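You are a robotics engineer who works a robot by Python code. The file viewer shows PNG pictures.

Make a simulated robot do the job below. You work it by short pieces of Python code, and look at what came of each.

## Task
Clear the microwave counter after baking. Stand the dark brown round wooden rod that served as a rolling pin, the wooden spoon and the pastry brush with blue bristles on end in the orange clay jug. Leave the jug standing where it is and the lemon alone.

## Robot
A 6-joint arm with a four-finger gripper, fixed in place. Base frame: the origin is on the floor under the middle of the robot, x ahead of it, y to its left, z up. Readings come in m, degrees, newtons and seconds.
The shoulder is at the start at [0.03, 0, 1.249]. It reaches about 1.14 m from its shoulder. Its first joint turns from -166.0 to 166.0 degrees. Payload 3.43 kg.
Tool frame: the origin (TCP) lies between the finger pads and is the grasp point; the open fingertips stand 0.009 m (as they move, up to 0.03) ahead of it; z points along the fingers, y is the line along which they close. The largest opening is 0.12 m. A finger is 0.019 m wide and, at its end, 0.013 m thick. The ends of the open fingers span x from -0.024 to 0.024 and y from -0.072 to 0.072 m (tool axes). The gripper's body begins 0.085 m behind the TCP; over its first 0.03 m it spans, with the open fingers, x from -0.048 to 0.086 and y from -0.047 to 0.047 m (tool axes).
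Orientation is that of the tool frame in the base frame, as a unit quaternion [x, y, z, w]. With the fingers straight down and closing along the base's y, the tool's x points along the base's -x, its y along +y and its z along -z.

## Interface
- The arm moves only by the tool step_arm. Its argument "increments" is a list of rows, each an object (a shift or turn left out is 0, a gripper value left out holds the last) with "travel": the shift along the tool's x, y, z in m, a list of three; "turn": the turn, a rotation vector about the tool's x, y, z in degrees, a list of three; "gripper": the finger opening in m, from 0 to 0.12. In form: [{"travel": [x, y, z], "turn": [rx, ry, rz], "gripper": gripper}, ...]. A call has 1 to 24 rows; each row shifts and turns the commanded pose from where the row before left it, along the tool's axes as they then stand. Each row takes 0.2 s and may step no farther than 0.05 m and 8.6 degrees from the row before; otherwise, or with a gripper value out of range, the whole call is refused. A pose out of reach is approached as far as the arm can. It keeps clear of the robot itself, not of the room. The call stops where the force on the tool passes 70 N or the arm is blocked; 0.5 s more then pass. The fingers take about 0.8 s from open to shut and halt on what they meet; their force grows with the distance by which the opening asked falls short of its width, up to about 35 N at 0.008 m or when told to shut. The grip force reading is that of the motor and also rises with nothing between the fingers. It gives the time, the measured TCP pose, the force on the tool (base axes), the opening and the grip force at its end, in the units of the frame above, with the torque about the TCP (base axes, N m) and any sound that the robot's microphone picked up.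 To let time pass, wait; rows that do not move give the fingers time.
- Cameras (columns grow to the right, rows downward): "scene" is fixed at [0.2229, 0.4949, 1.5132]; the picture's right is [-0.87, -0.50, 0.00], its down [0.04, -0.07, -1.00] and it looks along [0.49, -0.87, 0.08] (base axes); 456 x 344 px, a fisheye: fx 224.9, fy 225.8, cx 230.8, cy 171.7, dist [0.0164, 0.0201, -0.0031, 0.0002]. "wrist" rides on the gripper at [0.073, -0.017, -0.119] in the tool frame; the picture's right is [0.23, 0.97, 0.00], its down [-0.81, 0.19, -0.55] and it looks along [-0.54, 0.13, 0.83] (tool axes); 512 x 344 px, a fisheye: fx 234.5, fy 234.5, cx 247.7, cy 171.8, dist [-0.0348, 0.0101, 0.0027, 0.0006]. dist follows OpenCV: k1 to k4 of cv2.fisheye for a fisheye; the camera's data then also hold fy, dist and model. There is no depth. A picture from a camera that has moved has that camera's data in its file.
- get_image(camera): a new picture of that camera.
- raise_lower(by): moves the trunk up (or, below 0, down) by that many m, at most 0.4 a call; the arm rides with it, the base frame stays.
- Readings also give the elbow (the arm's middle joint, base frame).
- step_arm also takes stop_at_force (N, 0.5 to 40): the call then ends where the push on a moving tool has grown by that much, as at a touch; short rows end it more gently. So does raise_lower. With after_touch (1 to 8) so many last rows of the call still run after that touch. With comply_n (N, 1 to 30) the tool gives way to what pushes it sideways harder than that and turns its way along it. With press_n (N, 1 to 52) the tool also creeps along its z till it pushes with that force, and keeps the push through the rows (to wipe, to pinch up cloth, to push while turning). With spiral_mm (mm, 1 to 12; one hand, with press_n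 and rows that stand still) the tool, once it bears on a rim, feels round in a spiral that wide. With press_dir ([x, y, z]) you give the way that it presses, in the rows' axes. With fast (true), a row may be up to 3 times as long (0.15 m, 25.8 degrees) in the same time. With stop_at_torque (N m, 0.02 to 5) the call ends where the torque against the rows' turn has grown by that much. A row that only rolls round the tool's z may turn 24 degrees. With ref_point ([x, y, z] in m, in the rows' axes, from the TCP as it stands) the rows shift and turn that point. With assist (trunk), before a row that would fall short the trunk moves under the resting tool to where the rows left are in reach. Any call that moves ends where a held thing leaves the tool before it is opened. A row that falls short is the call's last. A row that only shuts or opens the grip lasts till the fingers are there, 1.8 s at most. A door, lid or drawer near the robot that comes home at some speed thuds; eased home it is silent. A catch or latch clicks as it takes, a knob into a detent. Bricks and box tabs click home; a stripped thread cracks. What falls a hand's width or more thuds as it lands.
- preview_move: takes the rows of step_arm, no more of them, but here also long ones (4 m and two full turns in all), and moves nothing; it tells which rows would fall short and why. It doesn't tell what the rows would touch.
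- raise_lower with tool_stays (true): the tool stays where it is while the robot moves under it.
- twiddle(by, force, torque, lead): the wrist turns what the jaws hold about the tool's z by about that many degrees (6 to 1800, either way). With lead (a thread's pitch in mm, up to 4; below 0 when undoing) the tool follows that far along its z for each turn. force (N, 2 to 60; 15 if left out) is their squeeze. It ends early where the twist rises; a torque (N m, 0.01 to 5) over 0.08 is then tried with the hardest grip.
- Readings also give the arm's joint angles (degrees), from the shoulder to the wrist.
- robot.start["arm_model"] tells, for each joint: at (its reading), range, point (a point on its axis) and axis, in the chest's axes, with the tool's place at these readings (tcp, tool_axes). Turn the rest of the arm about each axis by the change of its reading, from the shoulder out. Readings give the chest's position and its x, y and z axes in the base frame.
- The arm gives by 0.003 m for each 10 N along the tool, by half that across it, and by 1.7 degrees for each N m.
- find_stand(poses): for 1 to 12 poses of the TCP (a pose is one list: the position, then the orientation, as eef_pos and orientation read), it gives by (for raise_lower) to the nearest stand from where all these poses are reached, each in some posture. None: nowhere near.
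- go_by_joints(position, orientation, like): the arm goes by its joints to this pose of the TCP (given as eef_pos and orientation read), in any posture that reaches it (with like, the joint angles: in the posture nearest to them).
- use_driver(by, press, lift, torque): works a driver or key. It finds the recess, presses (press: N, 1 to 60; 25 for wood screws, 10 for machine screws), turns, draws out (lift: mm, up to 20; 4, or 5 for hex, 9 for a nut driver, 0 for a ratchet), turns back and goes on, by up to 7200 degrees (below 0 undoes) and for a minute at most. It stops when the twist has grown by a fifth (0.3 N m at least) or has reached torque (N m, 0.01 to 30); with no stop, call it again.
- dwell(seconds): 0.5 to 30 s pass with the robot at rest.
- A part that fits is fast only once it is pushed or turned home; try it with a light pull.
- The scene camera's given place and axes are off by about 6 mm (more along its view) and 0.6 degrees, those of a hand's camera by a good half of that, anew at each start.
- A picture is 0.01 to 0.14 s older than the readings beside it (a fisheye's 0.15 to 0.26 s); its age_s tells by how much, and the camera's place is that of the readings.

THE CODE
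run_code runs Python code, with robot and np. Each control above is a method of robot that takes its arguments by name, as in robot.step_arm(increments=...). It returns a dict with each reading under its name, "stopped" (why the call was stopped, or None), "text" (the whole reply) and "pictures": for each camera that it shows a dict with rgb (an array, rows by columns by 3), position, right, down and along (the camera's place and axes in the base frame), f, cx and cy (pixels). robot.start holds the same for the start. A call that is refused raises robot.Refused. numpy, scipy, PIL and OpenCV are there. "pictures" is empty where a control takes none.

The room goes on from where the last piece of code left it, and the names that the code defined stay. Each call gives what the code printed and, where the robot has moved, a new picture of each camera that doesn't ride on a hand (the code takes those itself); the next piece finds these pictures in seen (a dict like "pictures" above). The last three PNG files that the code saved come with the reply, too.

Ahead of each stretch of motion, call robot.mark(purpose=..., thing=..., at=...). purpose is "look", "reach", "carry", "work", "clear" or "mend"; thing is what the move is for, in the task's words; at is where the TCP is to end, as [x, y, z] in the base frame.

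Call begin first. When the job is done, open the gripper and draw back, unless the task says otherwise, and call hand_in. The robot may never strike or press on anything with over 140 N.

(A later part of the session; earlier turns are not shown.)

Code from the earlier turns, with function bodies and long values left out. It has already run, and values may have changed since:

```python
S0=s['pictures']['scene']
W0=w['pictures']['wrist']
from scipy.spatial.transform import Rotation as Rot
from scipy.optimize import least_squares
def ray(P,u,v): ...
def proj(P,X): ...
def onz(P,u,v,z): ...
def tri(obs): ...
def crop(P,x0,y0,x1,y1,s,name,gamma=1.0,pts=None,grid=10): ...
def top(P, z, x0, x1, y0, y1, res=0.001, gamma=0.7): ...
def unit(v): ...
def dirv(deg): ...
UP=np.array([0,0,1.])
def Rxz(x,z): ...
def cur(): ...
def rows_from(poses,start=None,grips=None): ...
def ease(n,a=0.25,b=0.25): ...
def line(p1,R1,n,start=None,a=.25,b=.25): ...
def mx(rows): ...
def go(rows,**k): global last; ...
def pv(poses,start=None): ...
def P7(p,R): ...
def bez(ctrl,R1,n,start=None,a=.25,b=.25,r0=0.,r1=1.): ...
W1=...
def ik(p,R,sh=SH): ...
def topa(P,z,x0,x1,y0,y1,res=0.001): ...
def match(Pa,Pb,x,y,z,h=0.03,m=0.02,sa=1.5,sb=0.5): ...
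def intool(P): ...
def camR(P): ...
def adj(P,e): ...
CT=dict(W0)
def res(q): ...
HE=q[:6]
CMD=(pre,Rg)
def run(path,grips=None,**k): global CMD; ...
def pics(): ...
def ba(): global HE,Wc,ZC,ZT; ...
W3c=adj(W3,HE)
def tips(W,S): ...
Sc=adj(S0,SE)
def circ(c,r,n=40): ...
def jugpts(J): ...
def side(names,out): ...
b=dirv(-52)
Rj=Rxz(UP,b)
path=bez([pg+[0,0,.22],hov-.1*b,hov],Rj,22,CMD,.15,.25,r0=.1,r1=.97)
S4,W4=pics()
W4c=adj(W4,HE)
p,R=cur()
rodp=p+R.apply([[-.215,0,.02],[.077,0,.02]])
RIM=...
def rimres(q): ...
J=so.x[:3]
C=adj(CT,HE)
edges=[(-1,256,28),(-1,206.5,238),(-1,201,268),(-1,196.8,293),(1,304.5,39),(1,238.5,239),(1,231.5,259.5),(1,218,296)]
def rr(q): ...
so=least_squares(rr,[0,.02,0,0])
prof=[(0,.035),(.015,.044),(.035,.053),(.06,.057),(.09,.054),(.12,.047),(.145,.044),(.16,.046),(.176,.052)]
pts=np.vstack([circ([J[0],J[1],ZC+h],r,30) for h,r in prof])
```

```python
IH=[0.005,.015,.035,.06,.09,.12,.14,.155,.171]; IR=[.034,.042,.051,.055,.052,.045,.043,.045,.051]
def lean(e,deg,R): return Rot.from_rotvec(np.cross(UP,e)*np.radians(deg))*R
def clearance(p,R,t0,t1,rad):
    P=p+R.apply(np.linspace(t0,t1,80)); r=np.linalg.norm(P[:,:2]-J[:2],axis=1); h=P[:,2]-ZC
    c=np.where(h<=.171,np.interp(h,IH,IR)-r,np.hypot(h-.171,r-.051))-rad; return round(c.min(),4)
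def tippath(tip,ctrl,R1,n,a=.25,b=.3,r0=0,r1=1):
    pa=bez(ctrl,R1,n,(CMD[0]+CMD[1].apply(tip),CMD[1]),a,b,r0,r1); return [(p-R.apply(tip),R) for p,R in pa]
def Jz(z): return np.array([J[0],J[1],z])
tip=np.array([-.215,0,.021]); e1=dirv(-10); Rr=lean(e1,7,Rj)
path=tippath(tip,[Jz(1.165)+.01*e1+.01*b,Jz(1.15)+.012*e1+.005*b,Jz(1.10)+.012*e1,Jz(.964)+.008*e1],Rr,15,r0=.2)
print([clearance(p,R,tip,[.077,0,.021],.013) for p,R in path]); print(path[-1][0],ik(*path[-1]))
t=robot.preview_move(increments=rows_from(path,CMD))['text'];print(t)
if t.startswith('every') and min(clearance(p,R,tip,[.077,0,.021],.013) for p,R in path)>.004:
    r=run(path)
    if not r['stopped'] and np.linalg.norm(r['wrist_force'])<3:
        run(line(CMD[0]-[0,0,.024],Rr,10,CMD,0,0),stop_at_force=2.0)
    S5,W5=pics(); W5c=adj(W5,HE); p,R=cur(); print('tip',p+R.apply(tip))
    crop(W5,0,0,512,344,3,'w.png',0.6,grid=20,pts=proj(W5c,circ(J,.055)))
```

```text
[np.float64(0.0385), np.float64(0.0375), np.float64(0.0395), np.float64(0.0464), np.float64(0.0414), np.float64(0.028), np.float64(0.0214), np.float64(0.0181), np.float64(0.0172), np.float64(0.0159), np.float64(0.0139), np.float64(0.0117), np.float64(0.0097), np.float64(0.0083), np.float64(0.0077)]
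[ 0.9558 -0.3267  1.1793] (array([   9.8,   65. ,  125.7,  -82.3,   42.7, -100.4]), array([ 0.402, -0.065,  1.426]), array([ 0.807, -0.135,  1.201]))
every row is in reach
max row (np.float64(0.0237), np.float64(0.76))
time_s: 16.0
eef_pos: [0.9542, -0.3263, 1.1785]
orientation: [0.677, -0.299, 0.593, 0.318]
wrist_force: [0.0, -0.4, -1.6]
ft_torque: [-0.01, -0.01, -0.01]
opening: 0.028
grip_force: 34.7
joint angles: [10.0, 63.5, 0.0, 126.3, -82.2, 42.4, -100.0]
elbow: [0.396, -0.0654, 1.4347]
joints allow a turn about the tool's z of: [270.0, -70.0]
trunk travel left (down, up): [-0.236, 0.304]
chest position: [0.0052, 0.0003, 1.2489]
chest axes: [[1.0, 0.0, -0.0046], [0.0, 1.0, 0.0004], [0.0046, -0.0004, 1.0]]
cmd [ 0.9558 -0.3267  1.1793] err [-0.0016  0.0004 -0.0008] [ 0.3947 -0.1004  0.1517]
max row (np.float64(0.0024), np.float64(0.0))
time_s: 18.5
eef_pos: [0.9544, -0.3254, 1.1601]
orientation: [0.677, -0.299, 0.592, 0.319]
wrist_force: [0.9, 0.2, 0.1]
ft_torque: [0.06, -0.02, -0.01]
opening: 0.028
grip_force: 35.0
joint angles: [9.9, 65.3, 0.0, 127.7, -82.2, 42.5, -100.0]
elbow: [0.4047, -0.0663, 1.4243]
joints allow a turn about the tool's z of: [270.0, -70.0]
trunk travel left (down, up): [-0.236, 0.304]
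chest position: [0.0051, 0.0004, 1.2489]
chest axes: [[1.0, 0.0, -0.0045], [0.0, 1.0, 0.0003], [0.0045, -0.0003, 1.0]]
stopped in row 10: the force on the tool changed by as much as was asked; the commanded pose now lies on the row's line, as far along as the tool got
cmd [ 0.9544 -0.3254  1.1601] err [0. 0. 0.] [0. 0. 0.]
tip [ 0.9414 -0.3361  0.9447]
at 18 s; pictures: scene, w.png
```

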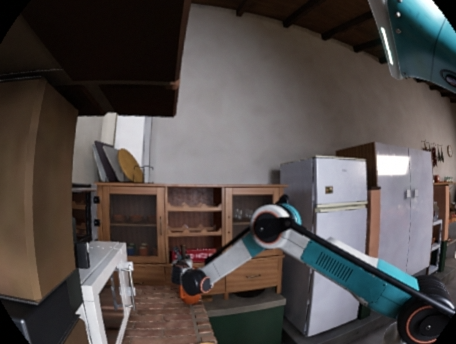

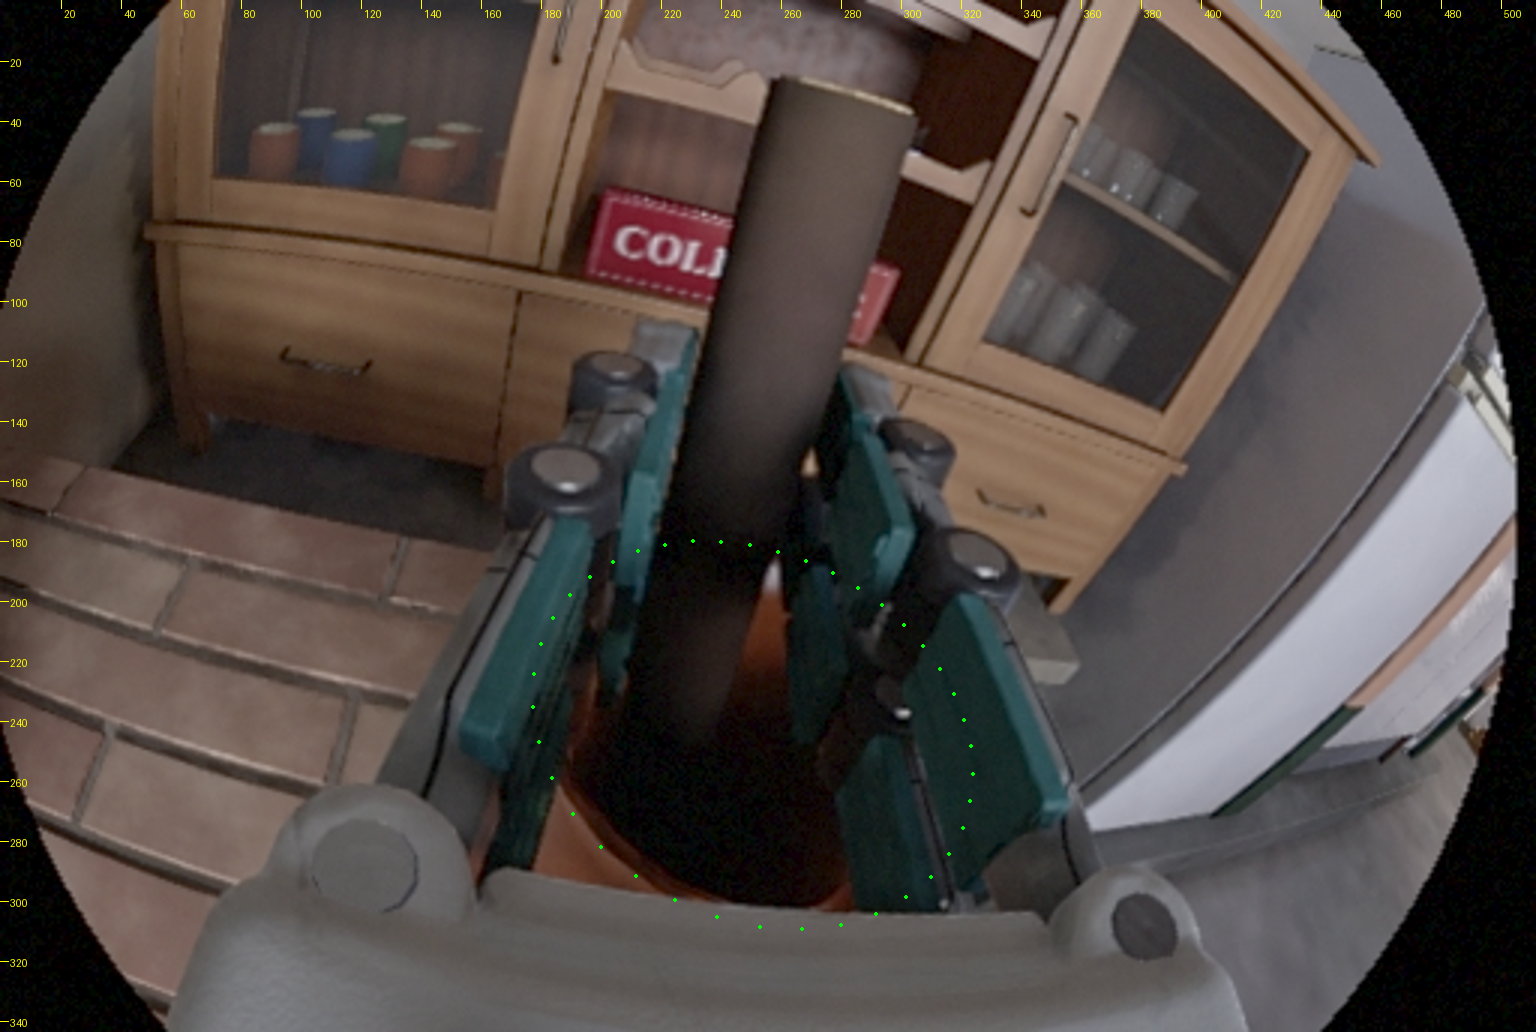

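```python
back=CMD[0]-0.085*b+[0,0,.012]
robot.mark(purpose='clear',thing='dark brown round wooden rod',at=[float(v) for v in back])
path=[CMD]*3+line(back,Rr,5,CMD,.5,.3)
run(path,grips=[.034,.045,.05,.05,.05,.05,.05,.05])
S6,W6=pics(); W6c=adj(W6,HE)
crop(W6,0,0,512,344,3,'w.png',0.6,grid=20,pts=proj(W6c,circ(J,.055)))
```

```text
max row (np.float64(0.0262), np.float64(0.11))
time_s: 21.1
eef_pos: [0.9006, -0.2583, 1.1719]
orientation: [0.675, -0.297, 0.594, 0.32]
wrist_force: [-0.3, 0.7, 0.3]
ft_torque: [0.0, -0.04, 0.02]
opening: 0.0498
grip_force: 0.1
joint angles: [5.4, 57.7, 0.0, 135.4, -83.1, 46.9, -99.1]
elbow: [0.3782, -0.0361, 1.4701]
joints allow a turn about the tool's z of: [270.0, -70.0]
trunk travel left (down, up): [-0.236, 0.304]
chest position: [0.0047, 0.0008, 1.2489]
chest axes: [[1.0, 0.0, -0.0042], [0.0, 1.0, 0.0], [0.0042, 0.0, 1.0]]
cmd [ 0.9021 -0.2584  1.1721] err [-0.0015  0.0001 -0.0002] [-0.0037 -0.172   0.1395]
at 21 s; pictures: scene, w.png
```

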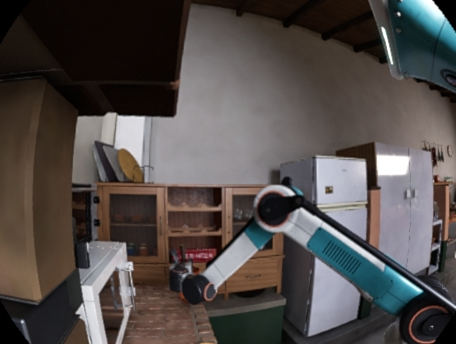

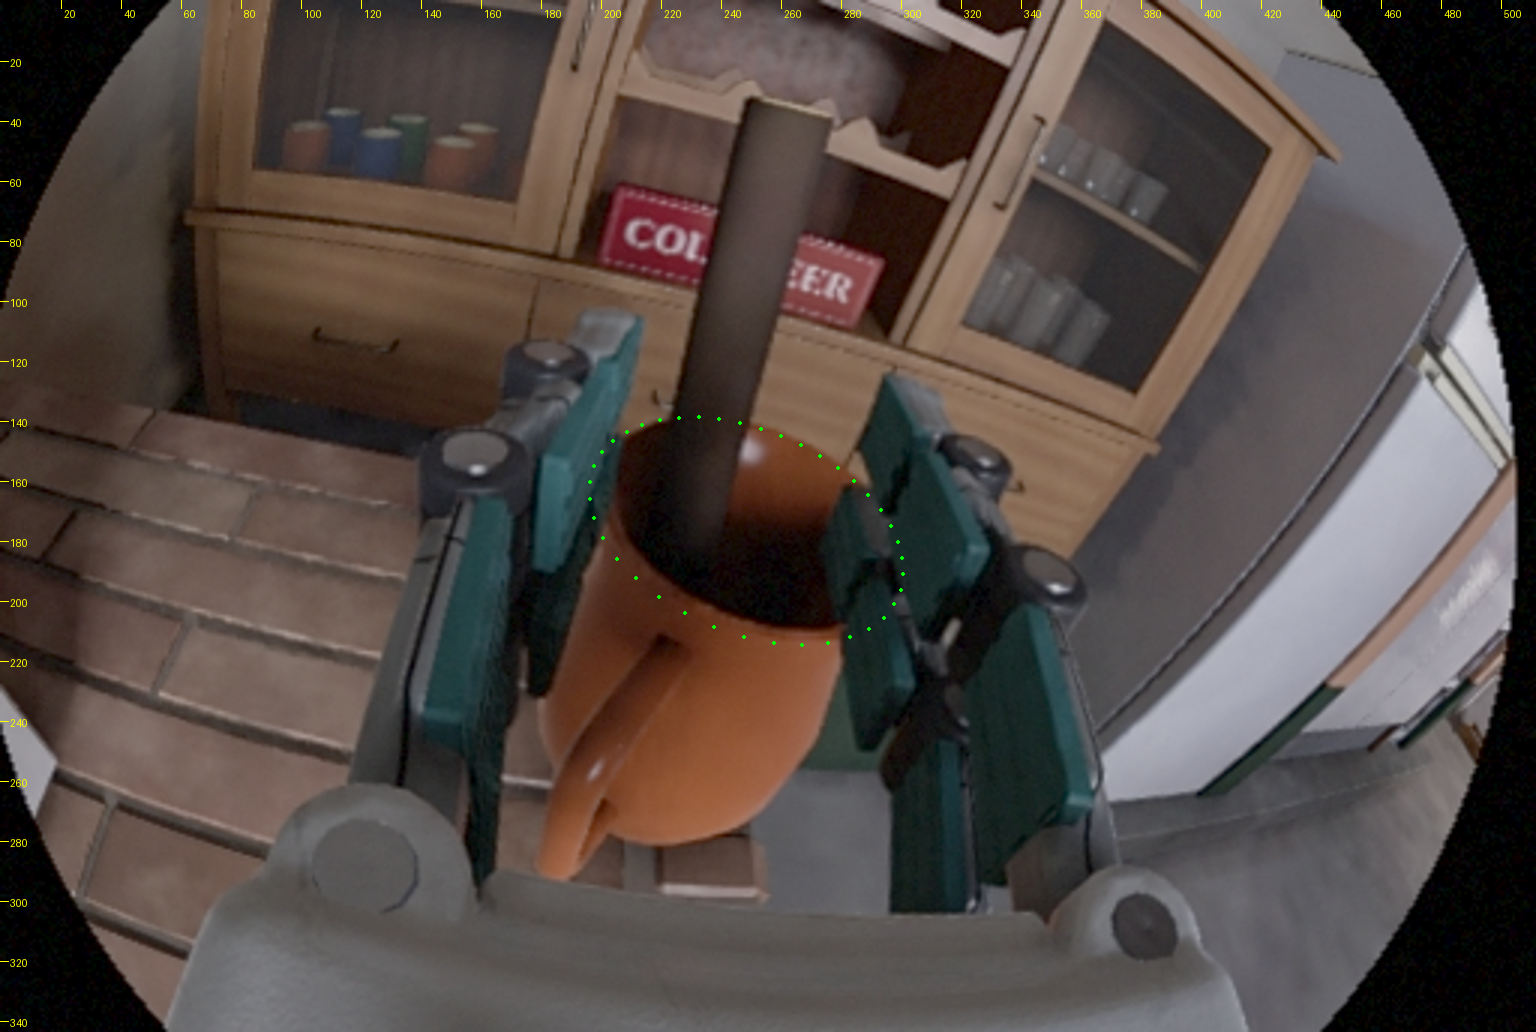

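```python
print('spoon tip',tri([(Wc[0],238.3,124.3),(Wc[1],376.5,50.5),(Wc[2],425,60.5)]))
print('spoon neck',tri([(Wc[0],256.5,149.5),(Wc[1],355,123),(Wc[2],389.5,162)]))
print('spoon end',onz(Wc[0],291.5,201.5,ZC+.006))
print('brush hole',tri([(Wc[0],386,141),(Wc[1],445.7,229.6),(Wc[2],465.6,259.5)]))
print('ferrule near corner',tri([(Wc[0],342,150.5),(Wc[1],417.5,215),(Wc[2],440.5,252)]))
print('ferrule far corner',tri([(Wc[0],344.5,162),(Wc[1],407,229.5),(Wc[2],427,267)]))
print('lemon',tri([(Wc[0],353,128.5),(Wc[1],454.5,196),(Wc[2],483.5,231)]))
top(Wc[0],ZC+.008,0.57,0.87,-0.12,0.18,.0004).save('a.png');top(W3c,ZC+.010,0.57,0.87,-0.12,0.18,.0004).save('b.png');side(['a.png','b.png'],'w.png')
top(Wc[0],ZC+.008,0.47,0.73,0.12,0.42,.0004).save('a.png');top(Wc[1],ZC+.008,0.47,0.73,0.12,0.42,.0004).save('b.png');side(['a.png','b.png'],'w2.png')
crop(W6,170,125,310,295,7,'s2.png',.5)
```

```text
spoon tip (array([ 0.613 , -0.0882,  0.9542]), [array([-0.2, -0.2]), array([-0.5,  0.4]), array([0.8, 0.4])])
spoon neck (array([ 0.6718, -0.0263,  0.9525]), [array([-0. , -0.1]), array([ 0.1, -0.2]), array([-0.2,  0.7])])
spoon end [0.8247 0.1274 0.9466]
brush hole (array([0.5459, 0.3327, 0.9511]), [array([-0.1, -0.3]), array([0.2, 0.3]), array([-0.3,  0.1])])
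ferrule near corner (array([0.6172, 0.207 , 0.9502]), [array([0.1, 0.5]), array([ 0.3, -0.5]), array([-0. , -0.4])])
ferrule far corner (array([0.6455, 0.2275, 0.9538]), [array([-0.1, -0.3]), array([-0. ,  0.1]), array([-0.2,  0.5])])
lemon (array([0.54  , 0.1978, 0.9685]), [array([-0.1,  0. ]), array([0.4, 0.3]), array([-0.4, -0.3])])
at 21 s; pictures: w.png, w2.png, s2.png
```

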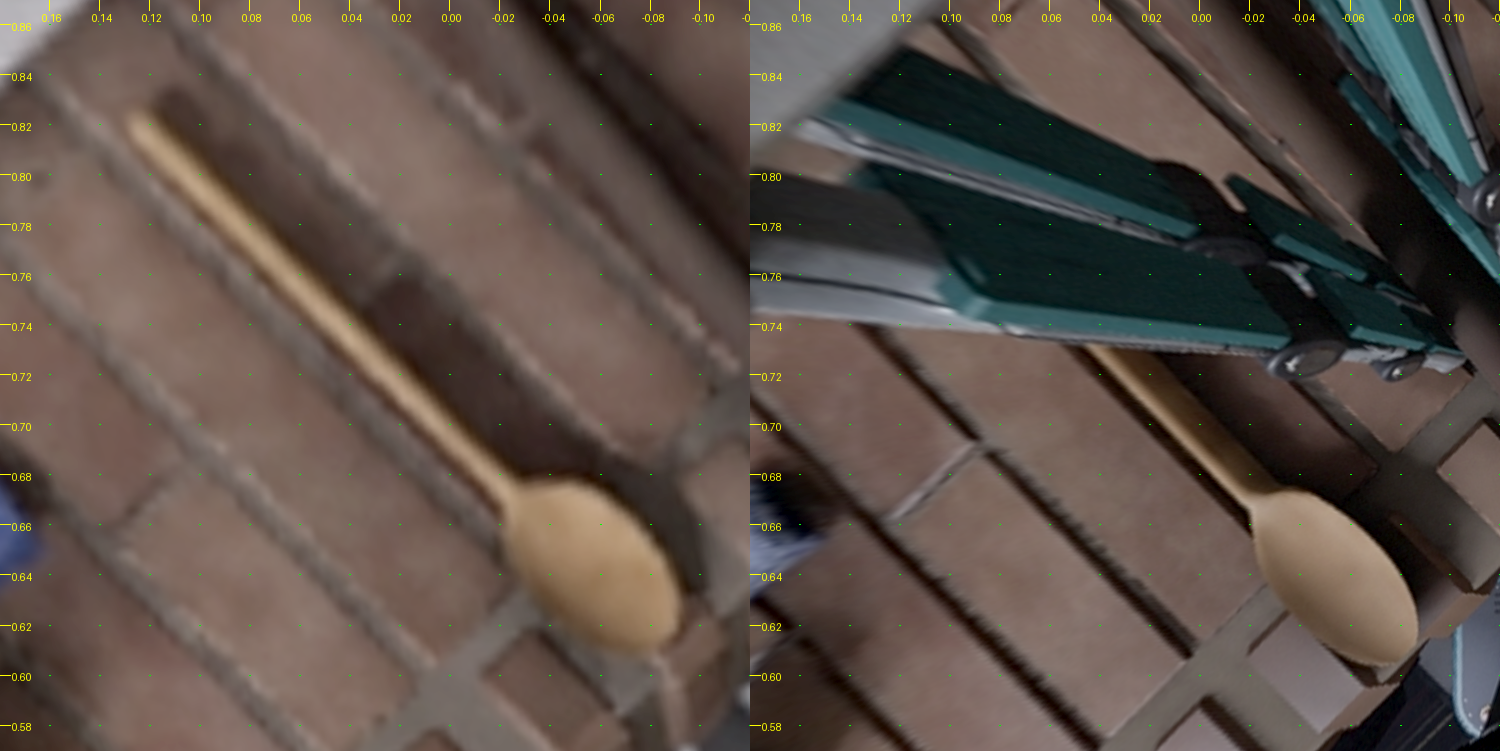

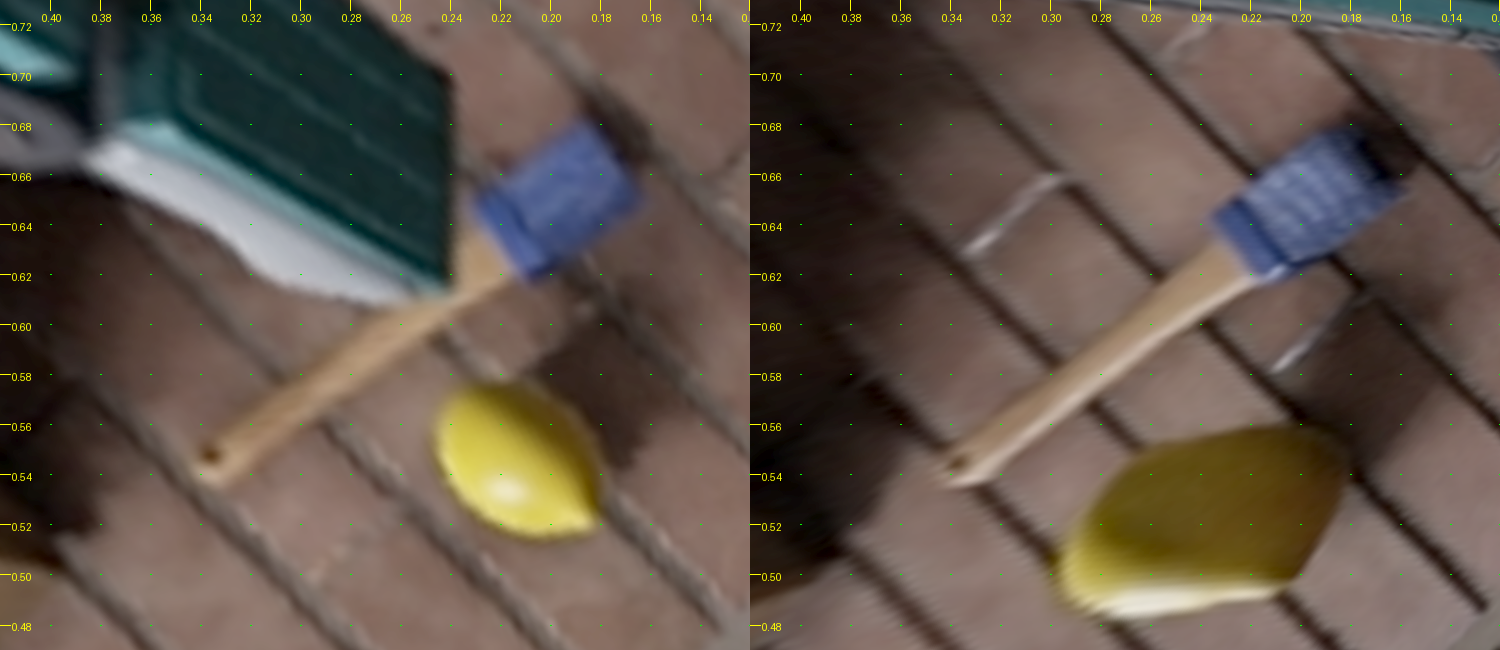

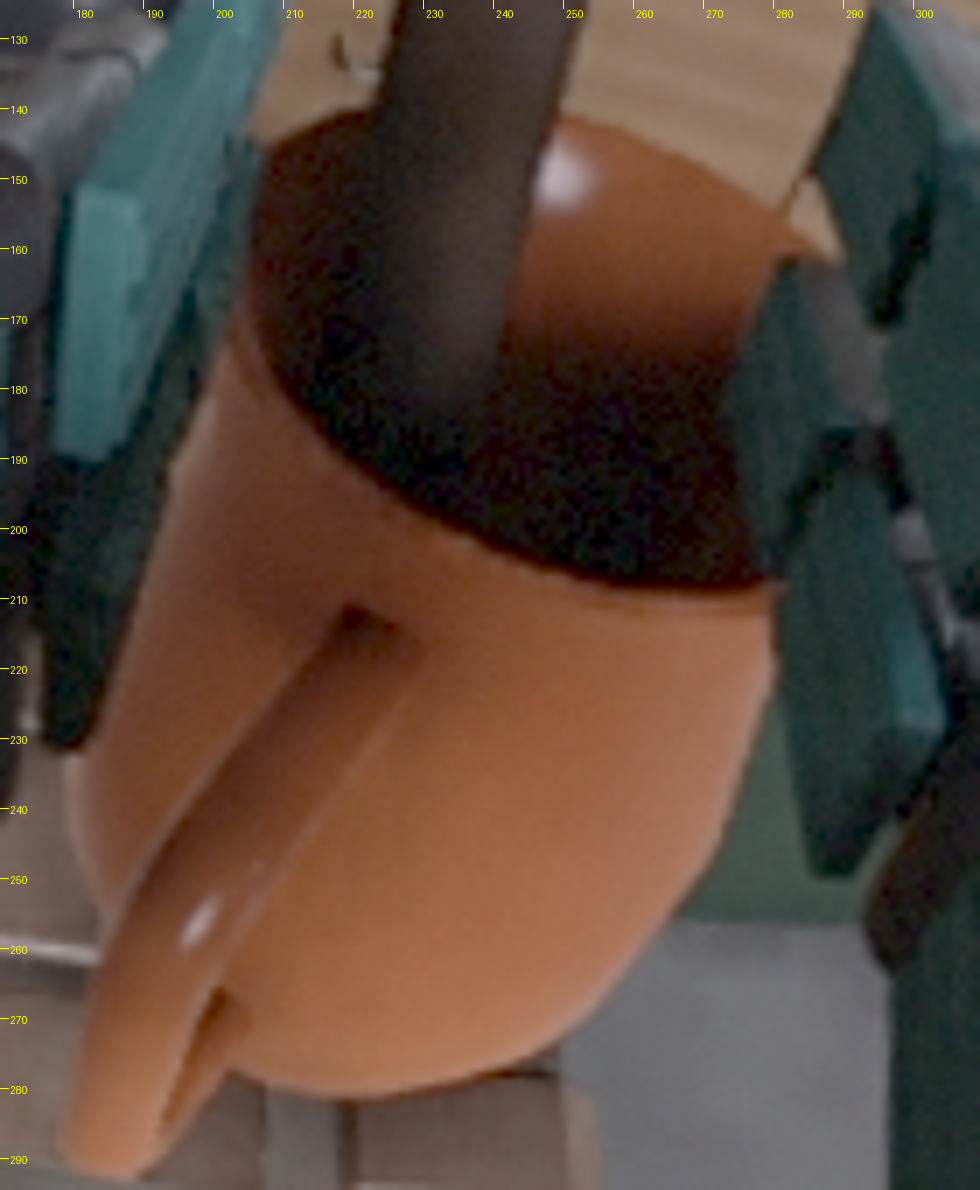

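```python
a2=dirv(45.1); Rs=Rxz(-a2,-UP); neck=np.array([.6718,-.0263,0]); ps=neck+.025*a2+[0,0,.974]
pre2=ps+[0,0,.05]
path=bez([CMD[0]-.1*b,pre2+[0,0,.07],pre2],Rs,20,CMD,.15,.25,r1=.98)
rows=rows_from(path,CMD); t=robot.preview_move(increments=rows)['text']; print(mx(rows),t)
for p,R in path[::3]: print(p,*ik(p,R))
if t.startswith('every') and mx(rows)[1]<8.6:
    robot.mark(purpose='reach',thing='wooden spoon',at=[float(v) for v in ps])
    run(path,grips=.04)
    S7,W7=pics(); W7c=adj(W7,HE)
    crop(W7,0,0,512,344,3,'w.png',0.7,grid=20,pts=proj(W7c,[[.6718,-.0263,.9525],[.8247,.1274,.9466]]))
    top(W7c,ZC+.008,0.57,0.87,-0.12,0.18,.0003).save('w2.png')
    crop(S7,160,225,220,315,10,'s2.png',.7,proj(Sc,circ(J,.055)))
```

```text
(np.float64(0.0224), np.float64(7.01)) every row is in reach
[ 0.8979 -0.2531  1.172 ] [  4.6  58.1 134.8 -81.5  49.1 -99.1] [ 0.382 -0.029  1.47 ] [ 0.754 -0.059  1.199]
[ 0.8614 -0.2083  1.165 ] [  0.2  54.  131.5 -70.   63.8 -93.6] [ 0.367 -0.002  1.494] [ 0.755 -0.003  1.24 ]
[ 0.8194 -0.1584  1.1492] [ -2.9  50.5 127.7 -56.4  76.9 -84.1] [0.351 0.015 1.515] [0.754 0.036 1.28 ]
[ 0.778  -0.1101  1.1275] [ -4.   47.4 125.4 -41.5  85.4 -72.9] [0.336 0.02  1.531] [0.748 0.049 1.309]
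[ 0.738  -0.064   1.0996] [ -3.4  44.6 126.2 -25.4  89.8 -61.3] [0.322 0.016 1.546] [0.731 0.04  1.319]
[ 0.7022 -0.0231  1.0613] [ -1.3  43.1 131.1  -8.8  90.6 -50.5] [0.314 0.005 1.554] [0.704 0.014 1.301]
[ 0.6896 -0.0088  1.028 ] [  0.7  44.5 135.8  -0.   90.  -45.8] [ 0.322 -0.005  1.546] [ 0.69  -0.009  1.271]
max row (np.float64(0.0224), np.float64(7.01))
time_s: 25.7
eef_pos: [0.6886, -0.01, 1.0232]
orientation: [-0.386, 0.923, -0.004, -0.002]
wrist_force: [0.0, 0.2, 0.9]
ft_torque: [-0.02, -0.01, 0.02]
opening: 0.0401
grip_force: 0.0
joint angles: [0.7, 44.2, 0.0, 136.5, -0.5, 89.7, -45.9]
elbow: [0.3203, -0.0043, 1.5452]
joints allow a turn about the tool's z of: [210.0, -120.0]
trunk travel left (down, up): [-0.236, 0.304]
chest position: [0.0048, 0.0005, 1.2474]
chest axes: [[1.0, 0.0, -0.0037], [0.0, 1.0, -0.0005], [0.0037, 0.0005, 1.0]]
cmd [ 0.6894 -0.0086  1.024 ] err [-0.0008 -0.0014 -0.0008] [-0.511   0.0359  0.2895]
at 26 s; pictures: scene, w.png, w2.png, s2.png
```

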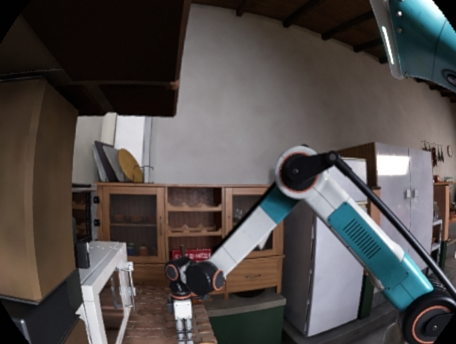

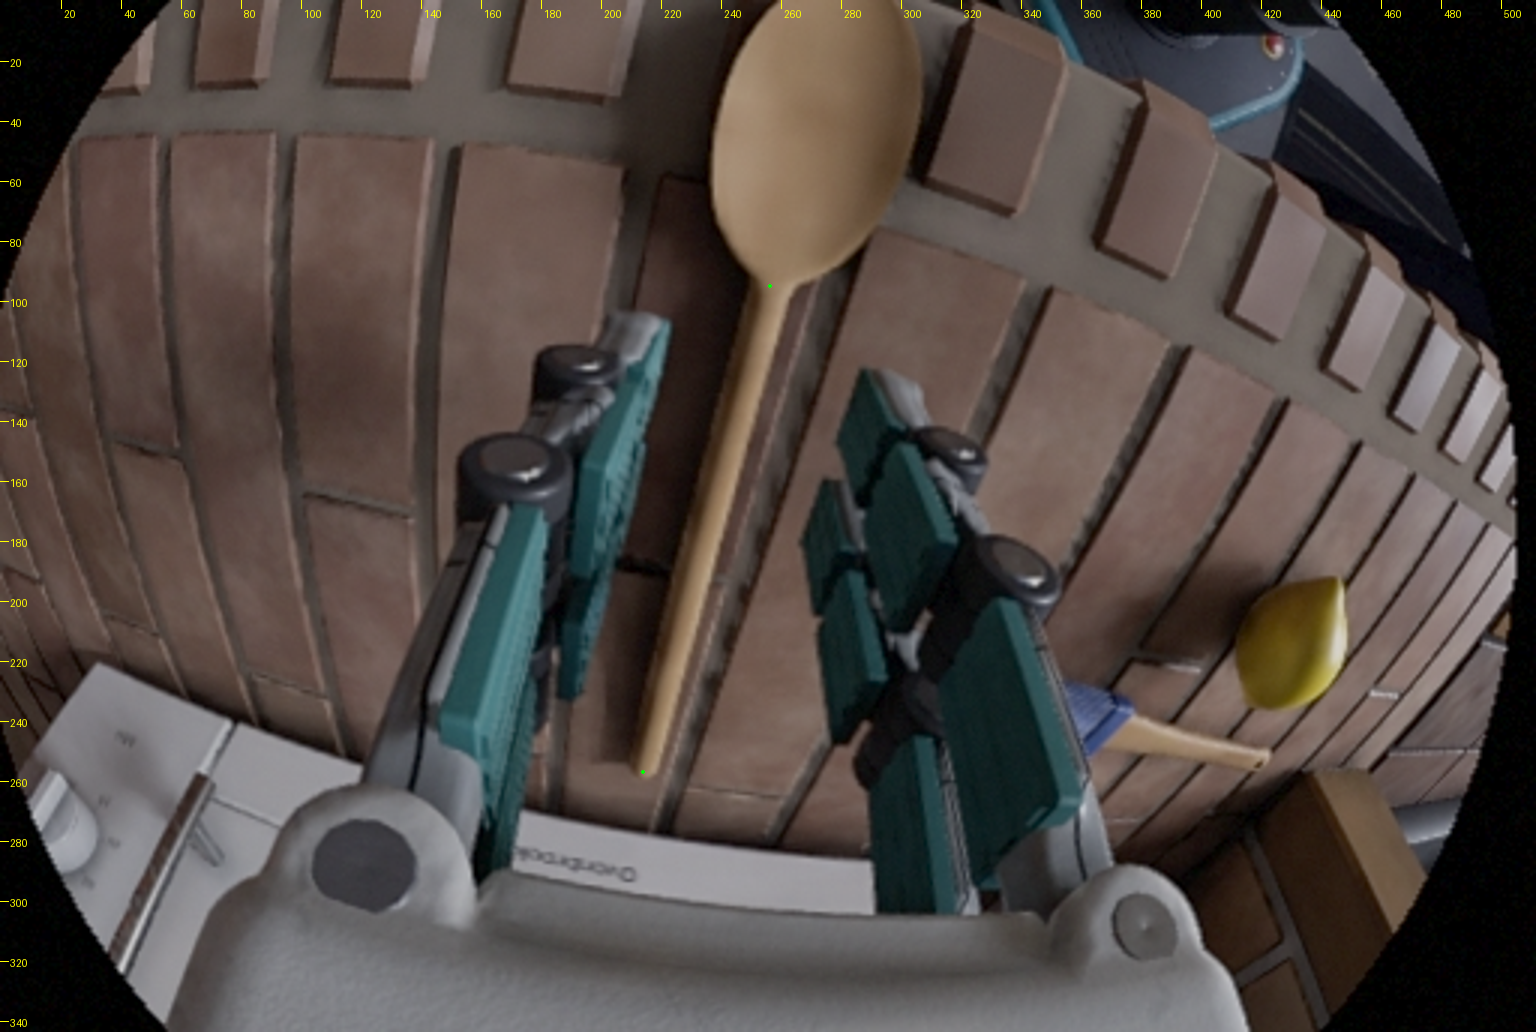

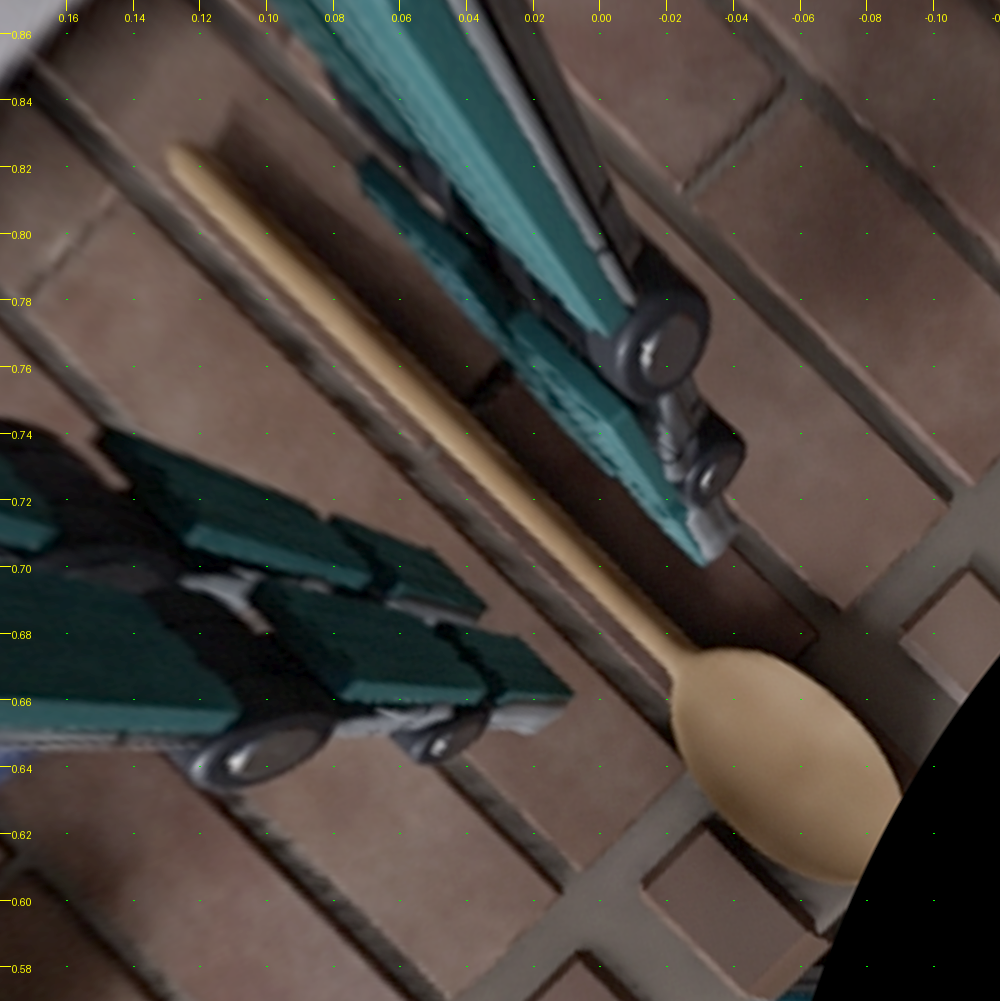

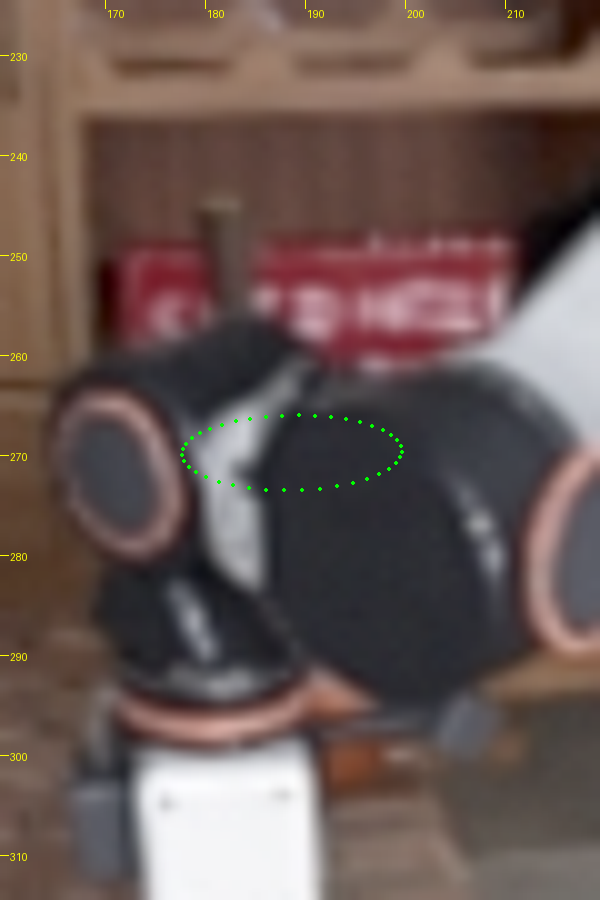

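```python
ps=neck+.027*a2+[0,0,.9735]
r=run(line(ps,Rs,6,CMD,.25,.7),grips=.03)
if not r['stopped'] and r['wrist_force'][2]<3:
    run([CMD]*2,grips=0)
S8,W8=pics(); W8c=adj(W8,HE)
crop(W8,0,0,512,344,3,'w.png',0.7,grid=20,pts=proj(W8c,[[.6718,-.0263,.9525],[.8247,.1274,.9466]]))
print('rod top',tri([(W6c,263,35.5),(Sc,181.7,245)]))
```

```text
max row (np.float64(0.0147), np.float64(0.0))
time_s: 27.1
eef_pos: [0.6896, -0.0077, 0.9758]
orientation: [-0.386, 0.923, -0.004, -0.001]
wrist_force: [1.4, 0.2, 9.6]
ft_torque: [0.25, 0.06, -0.01]
opening: 0.0301
grip_force: 0.1
joint angles: [0.7, 49.4, 0.0, 141.2, -0.3, 89.7, -45.9]
elbow: [0.3469, -0.0064, 1.5193]
joints allow a turn about the tool's z of: [210.0, -120.0]
trunk travel left (down, up): [-0.236, 0.304]
chest position: [0.0053, -0.0002, 1.2492]
chest axes: [[1.0, 0.0, -0.0032], [0.0, 1.0, -0.0005], [0.0032, 0.0005, 1.0]]
cmd [ 0.6909 -0.0072  0.9735] err [-0.0013 -0.0005  0.0023] [-0.467  -0.0699  0.2895]
rod top (array([ 0.9704, -0.3313,  1.2361]), [array([-0.2, -0.2]), array([0., 0.])])
at 27 s; pictures: scene, w.png
```

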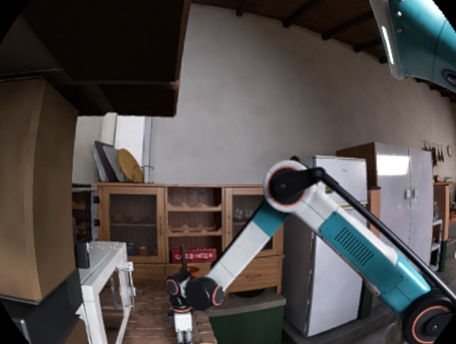

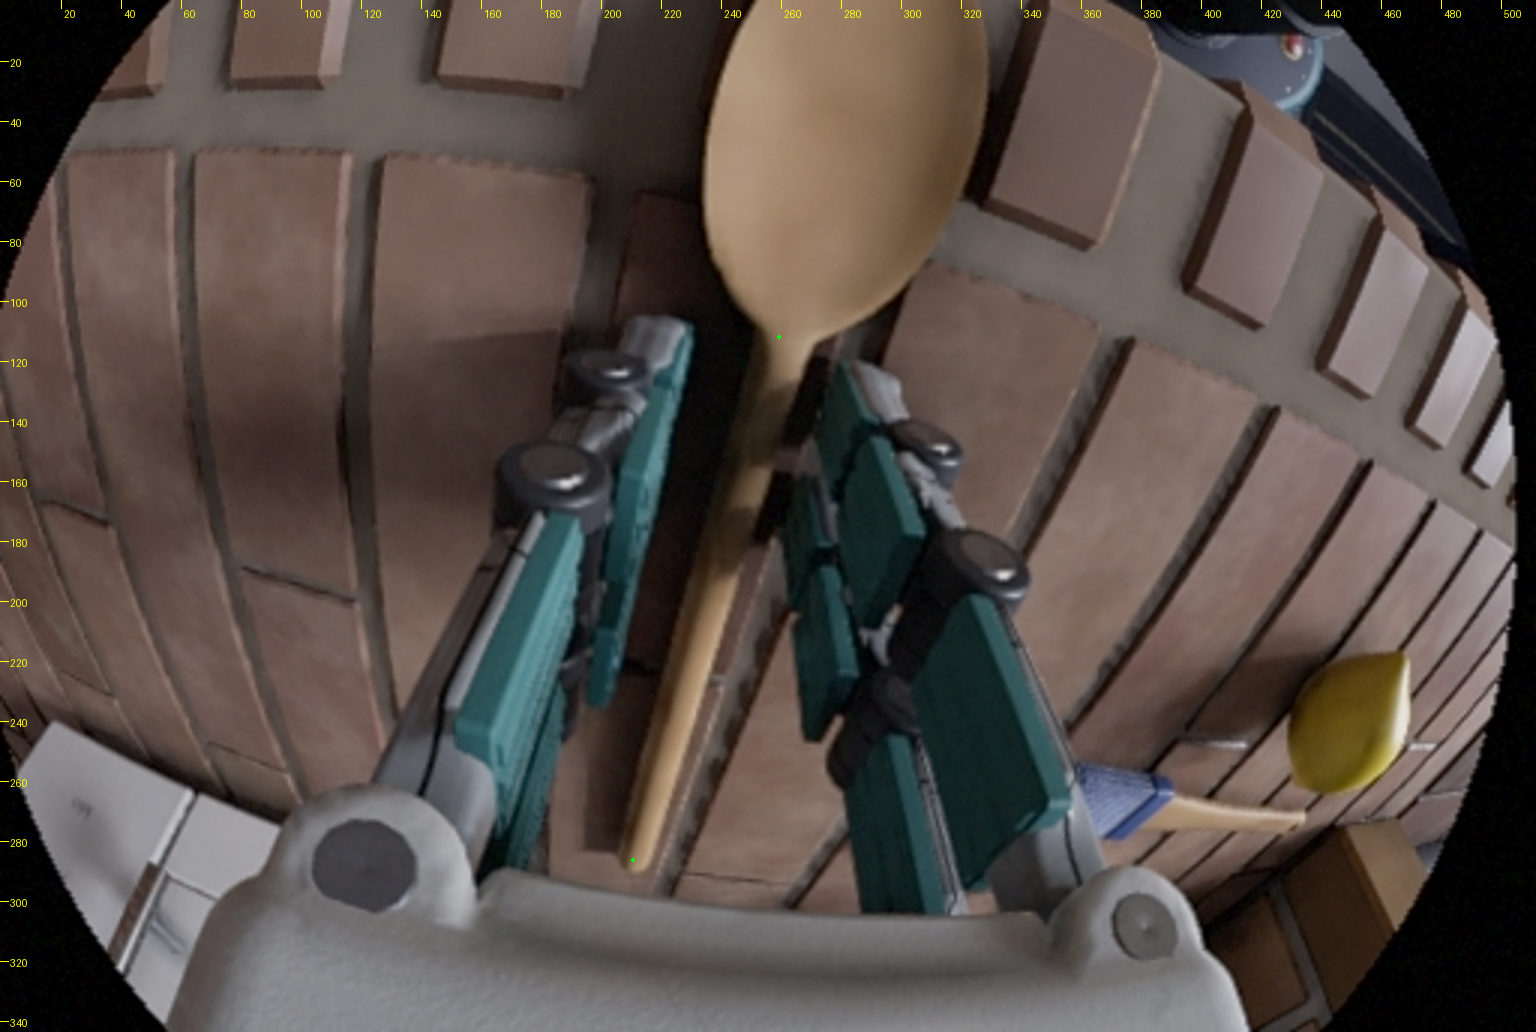

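```python
ps=ps.copy(); ps[2]=.9772
run([(ps,Rs)]*3,grips=[.03,0,0])
S8,W8=pics(); W8c=adj(W8,HE)
crop(W8,0,0,512,344,3,'w.png',0.7,grid=20,pts=proj(W8c,[[.6718,-.0263,.9525],[.8247,.1274,.9466]]))
crop(W7,195,235,235,275,20,'a.png',.8);crop(W8,190,262,230,302,20,'b.png',.8);side(['a.png','b.png'],'w2.png')
```

```text
max row (np.float64(0.0037), np.float64(0.0))
time_s: 28.0
eef_pos: [0.6908, -0.0086, 0.9755]
orientation: [-0.386, 0.923, -0.003, -0.002]
wrist_force: [0.4, -0.3, -0.3]
mean force: [-0.52, 0.15, -0.13]
ft_torque: [-0.01, 0.01, 0.02]
opening: 0.0111
grip_force: 35.1
joint angles: [0.7, 49.3, 0.0, 141.1, -0.3, 89.8, -46.0]
elbow: [0.3464, -0.0002, 1.5196]
joints allow a turn about the tool's z of: [210.0, -120.0]
trunk travel left (down, up): [-0.236, 0.304]
chest position: [0.0052, 0.0015, 1.2491]
chest axes: [[1.0, 0.0, -0.0038], [0.0, 1.0, -0.0006], [0.0038, 0.0006, 1.0]]
cmd [ 0.6909 -0.0072  0.9772] err [-0.0001 -0.0014 -0.0017] [-0.4052  0.0798  0.2895]
at 28 s; pictures: scene, w.png, w2.png
```

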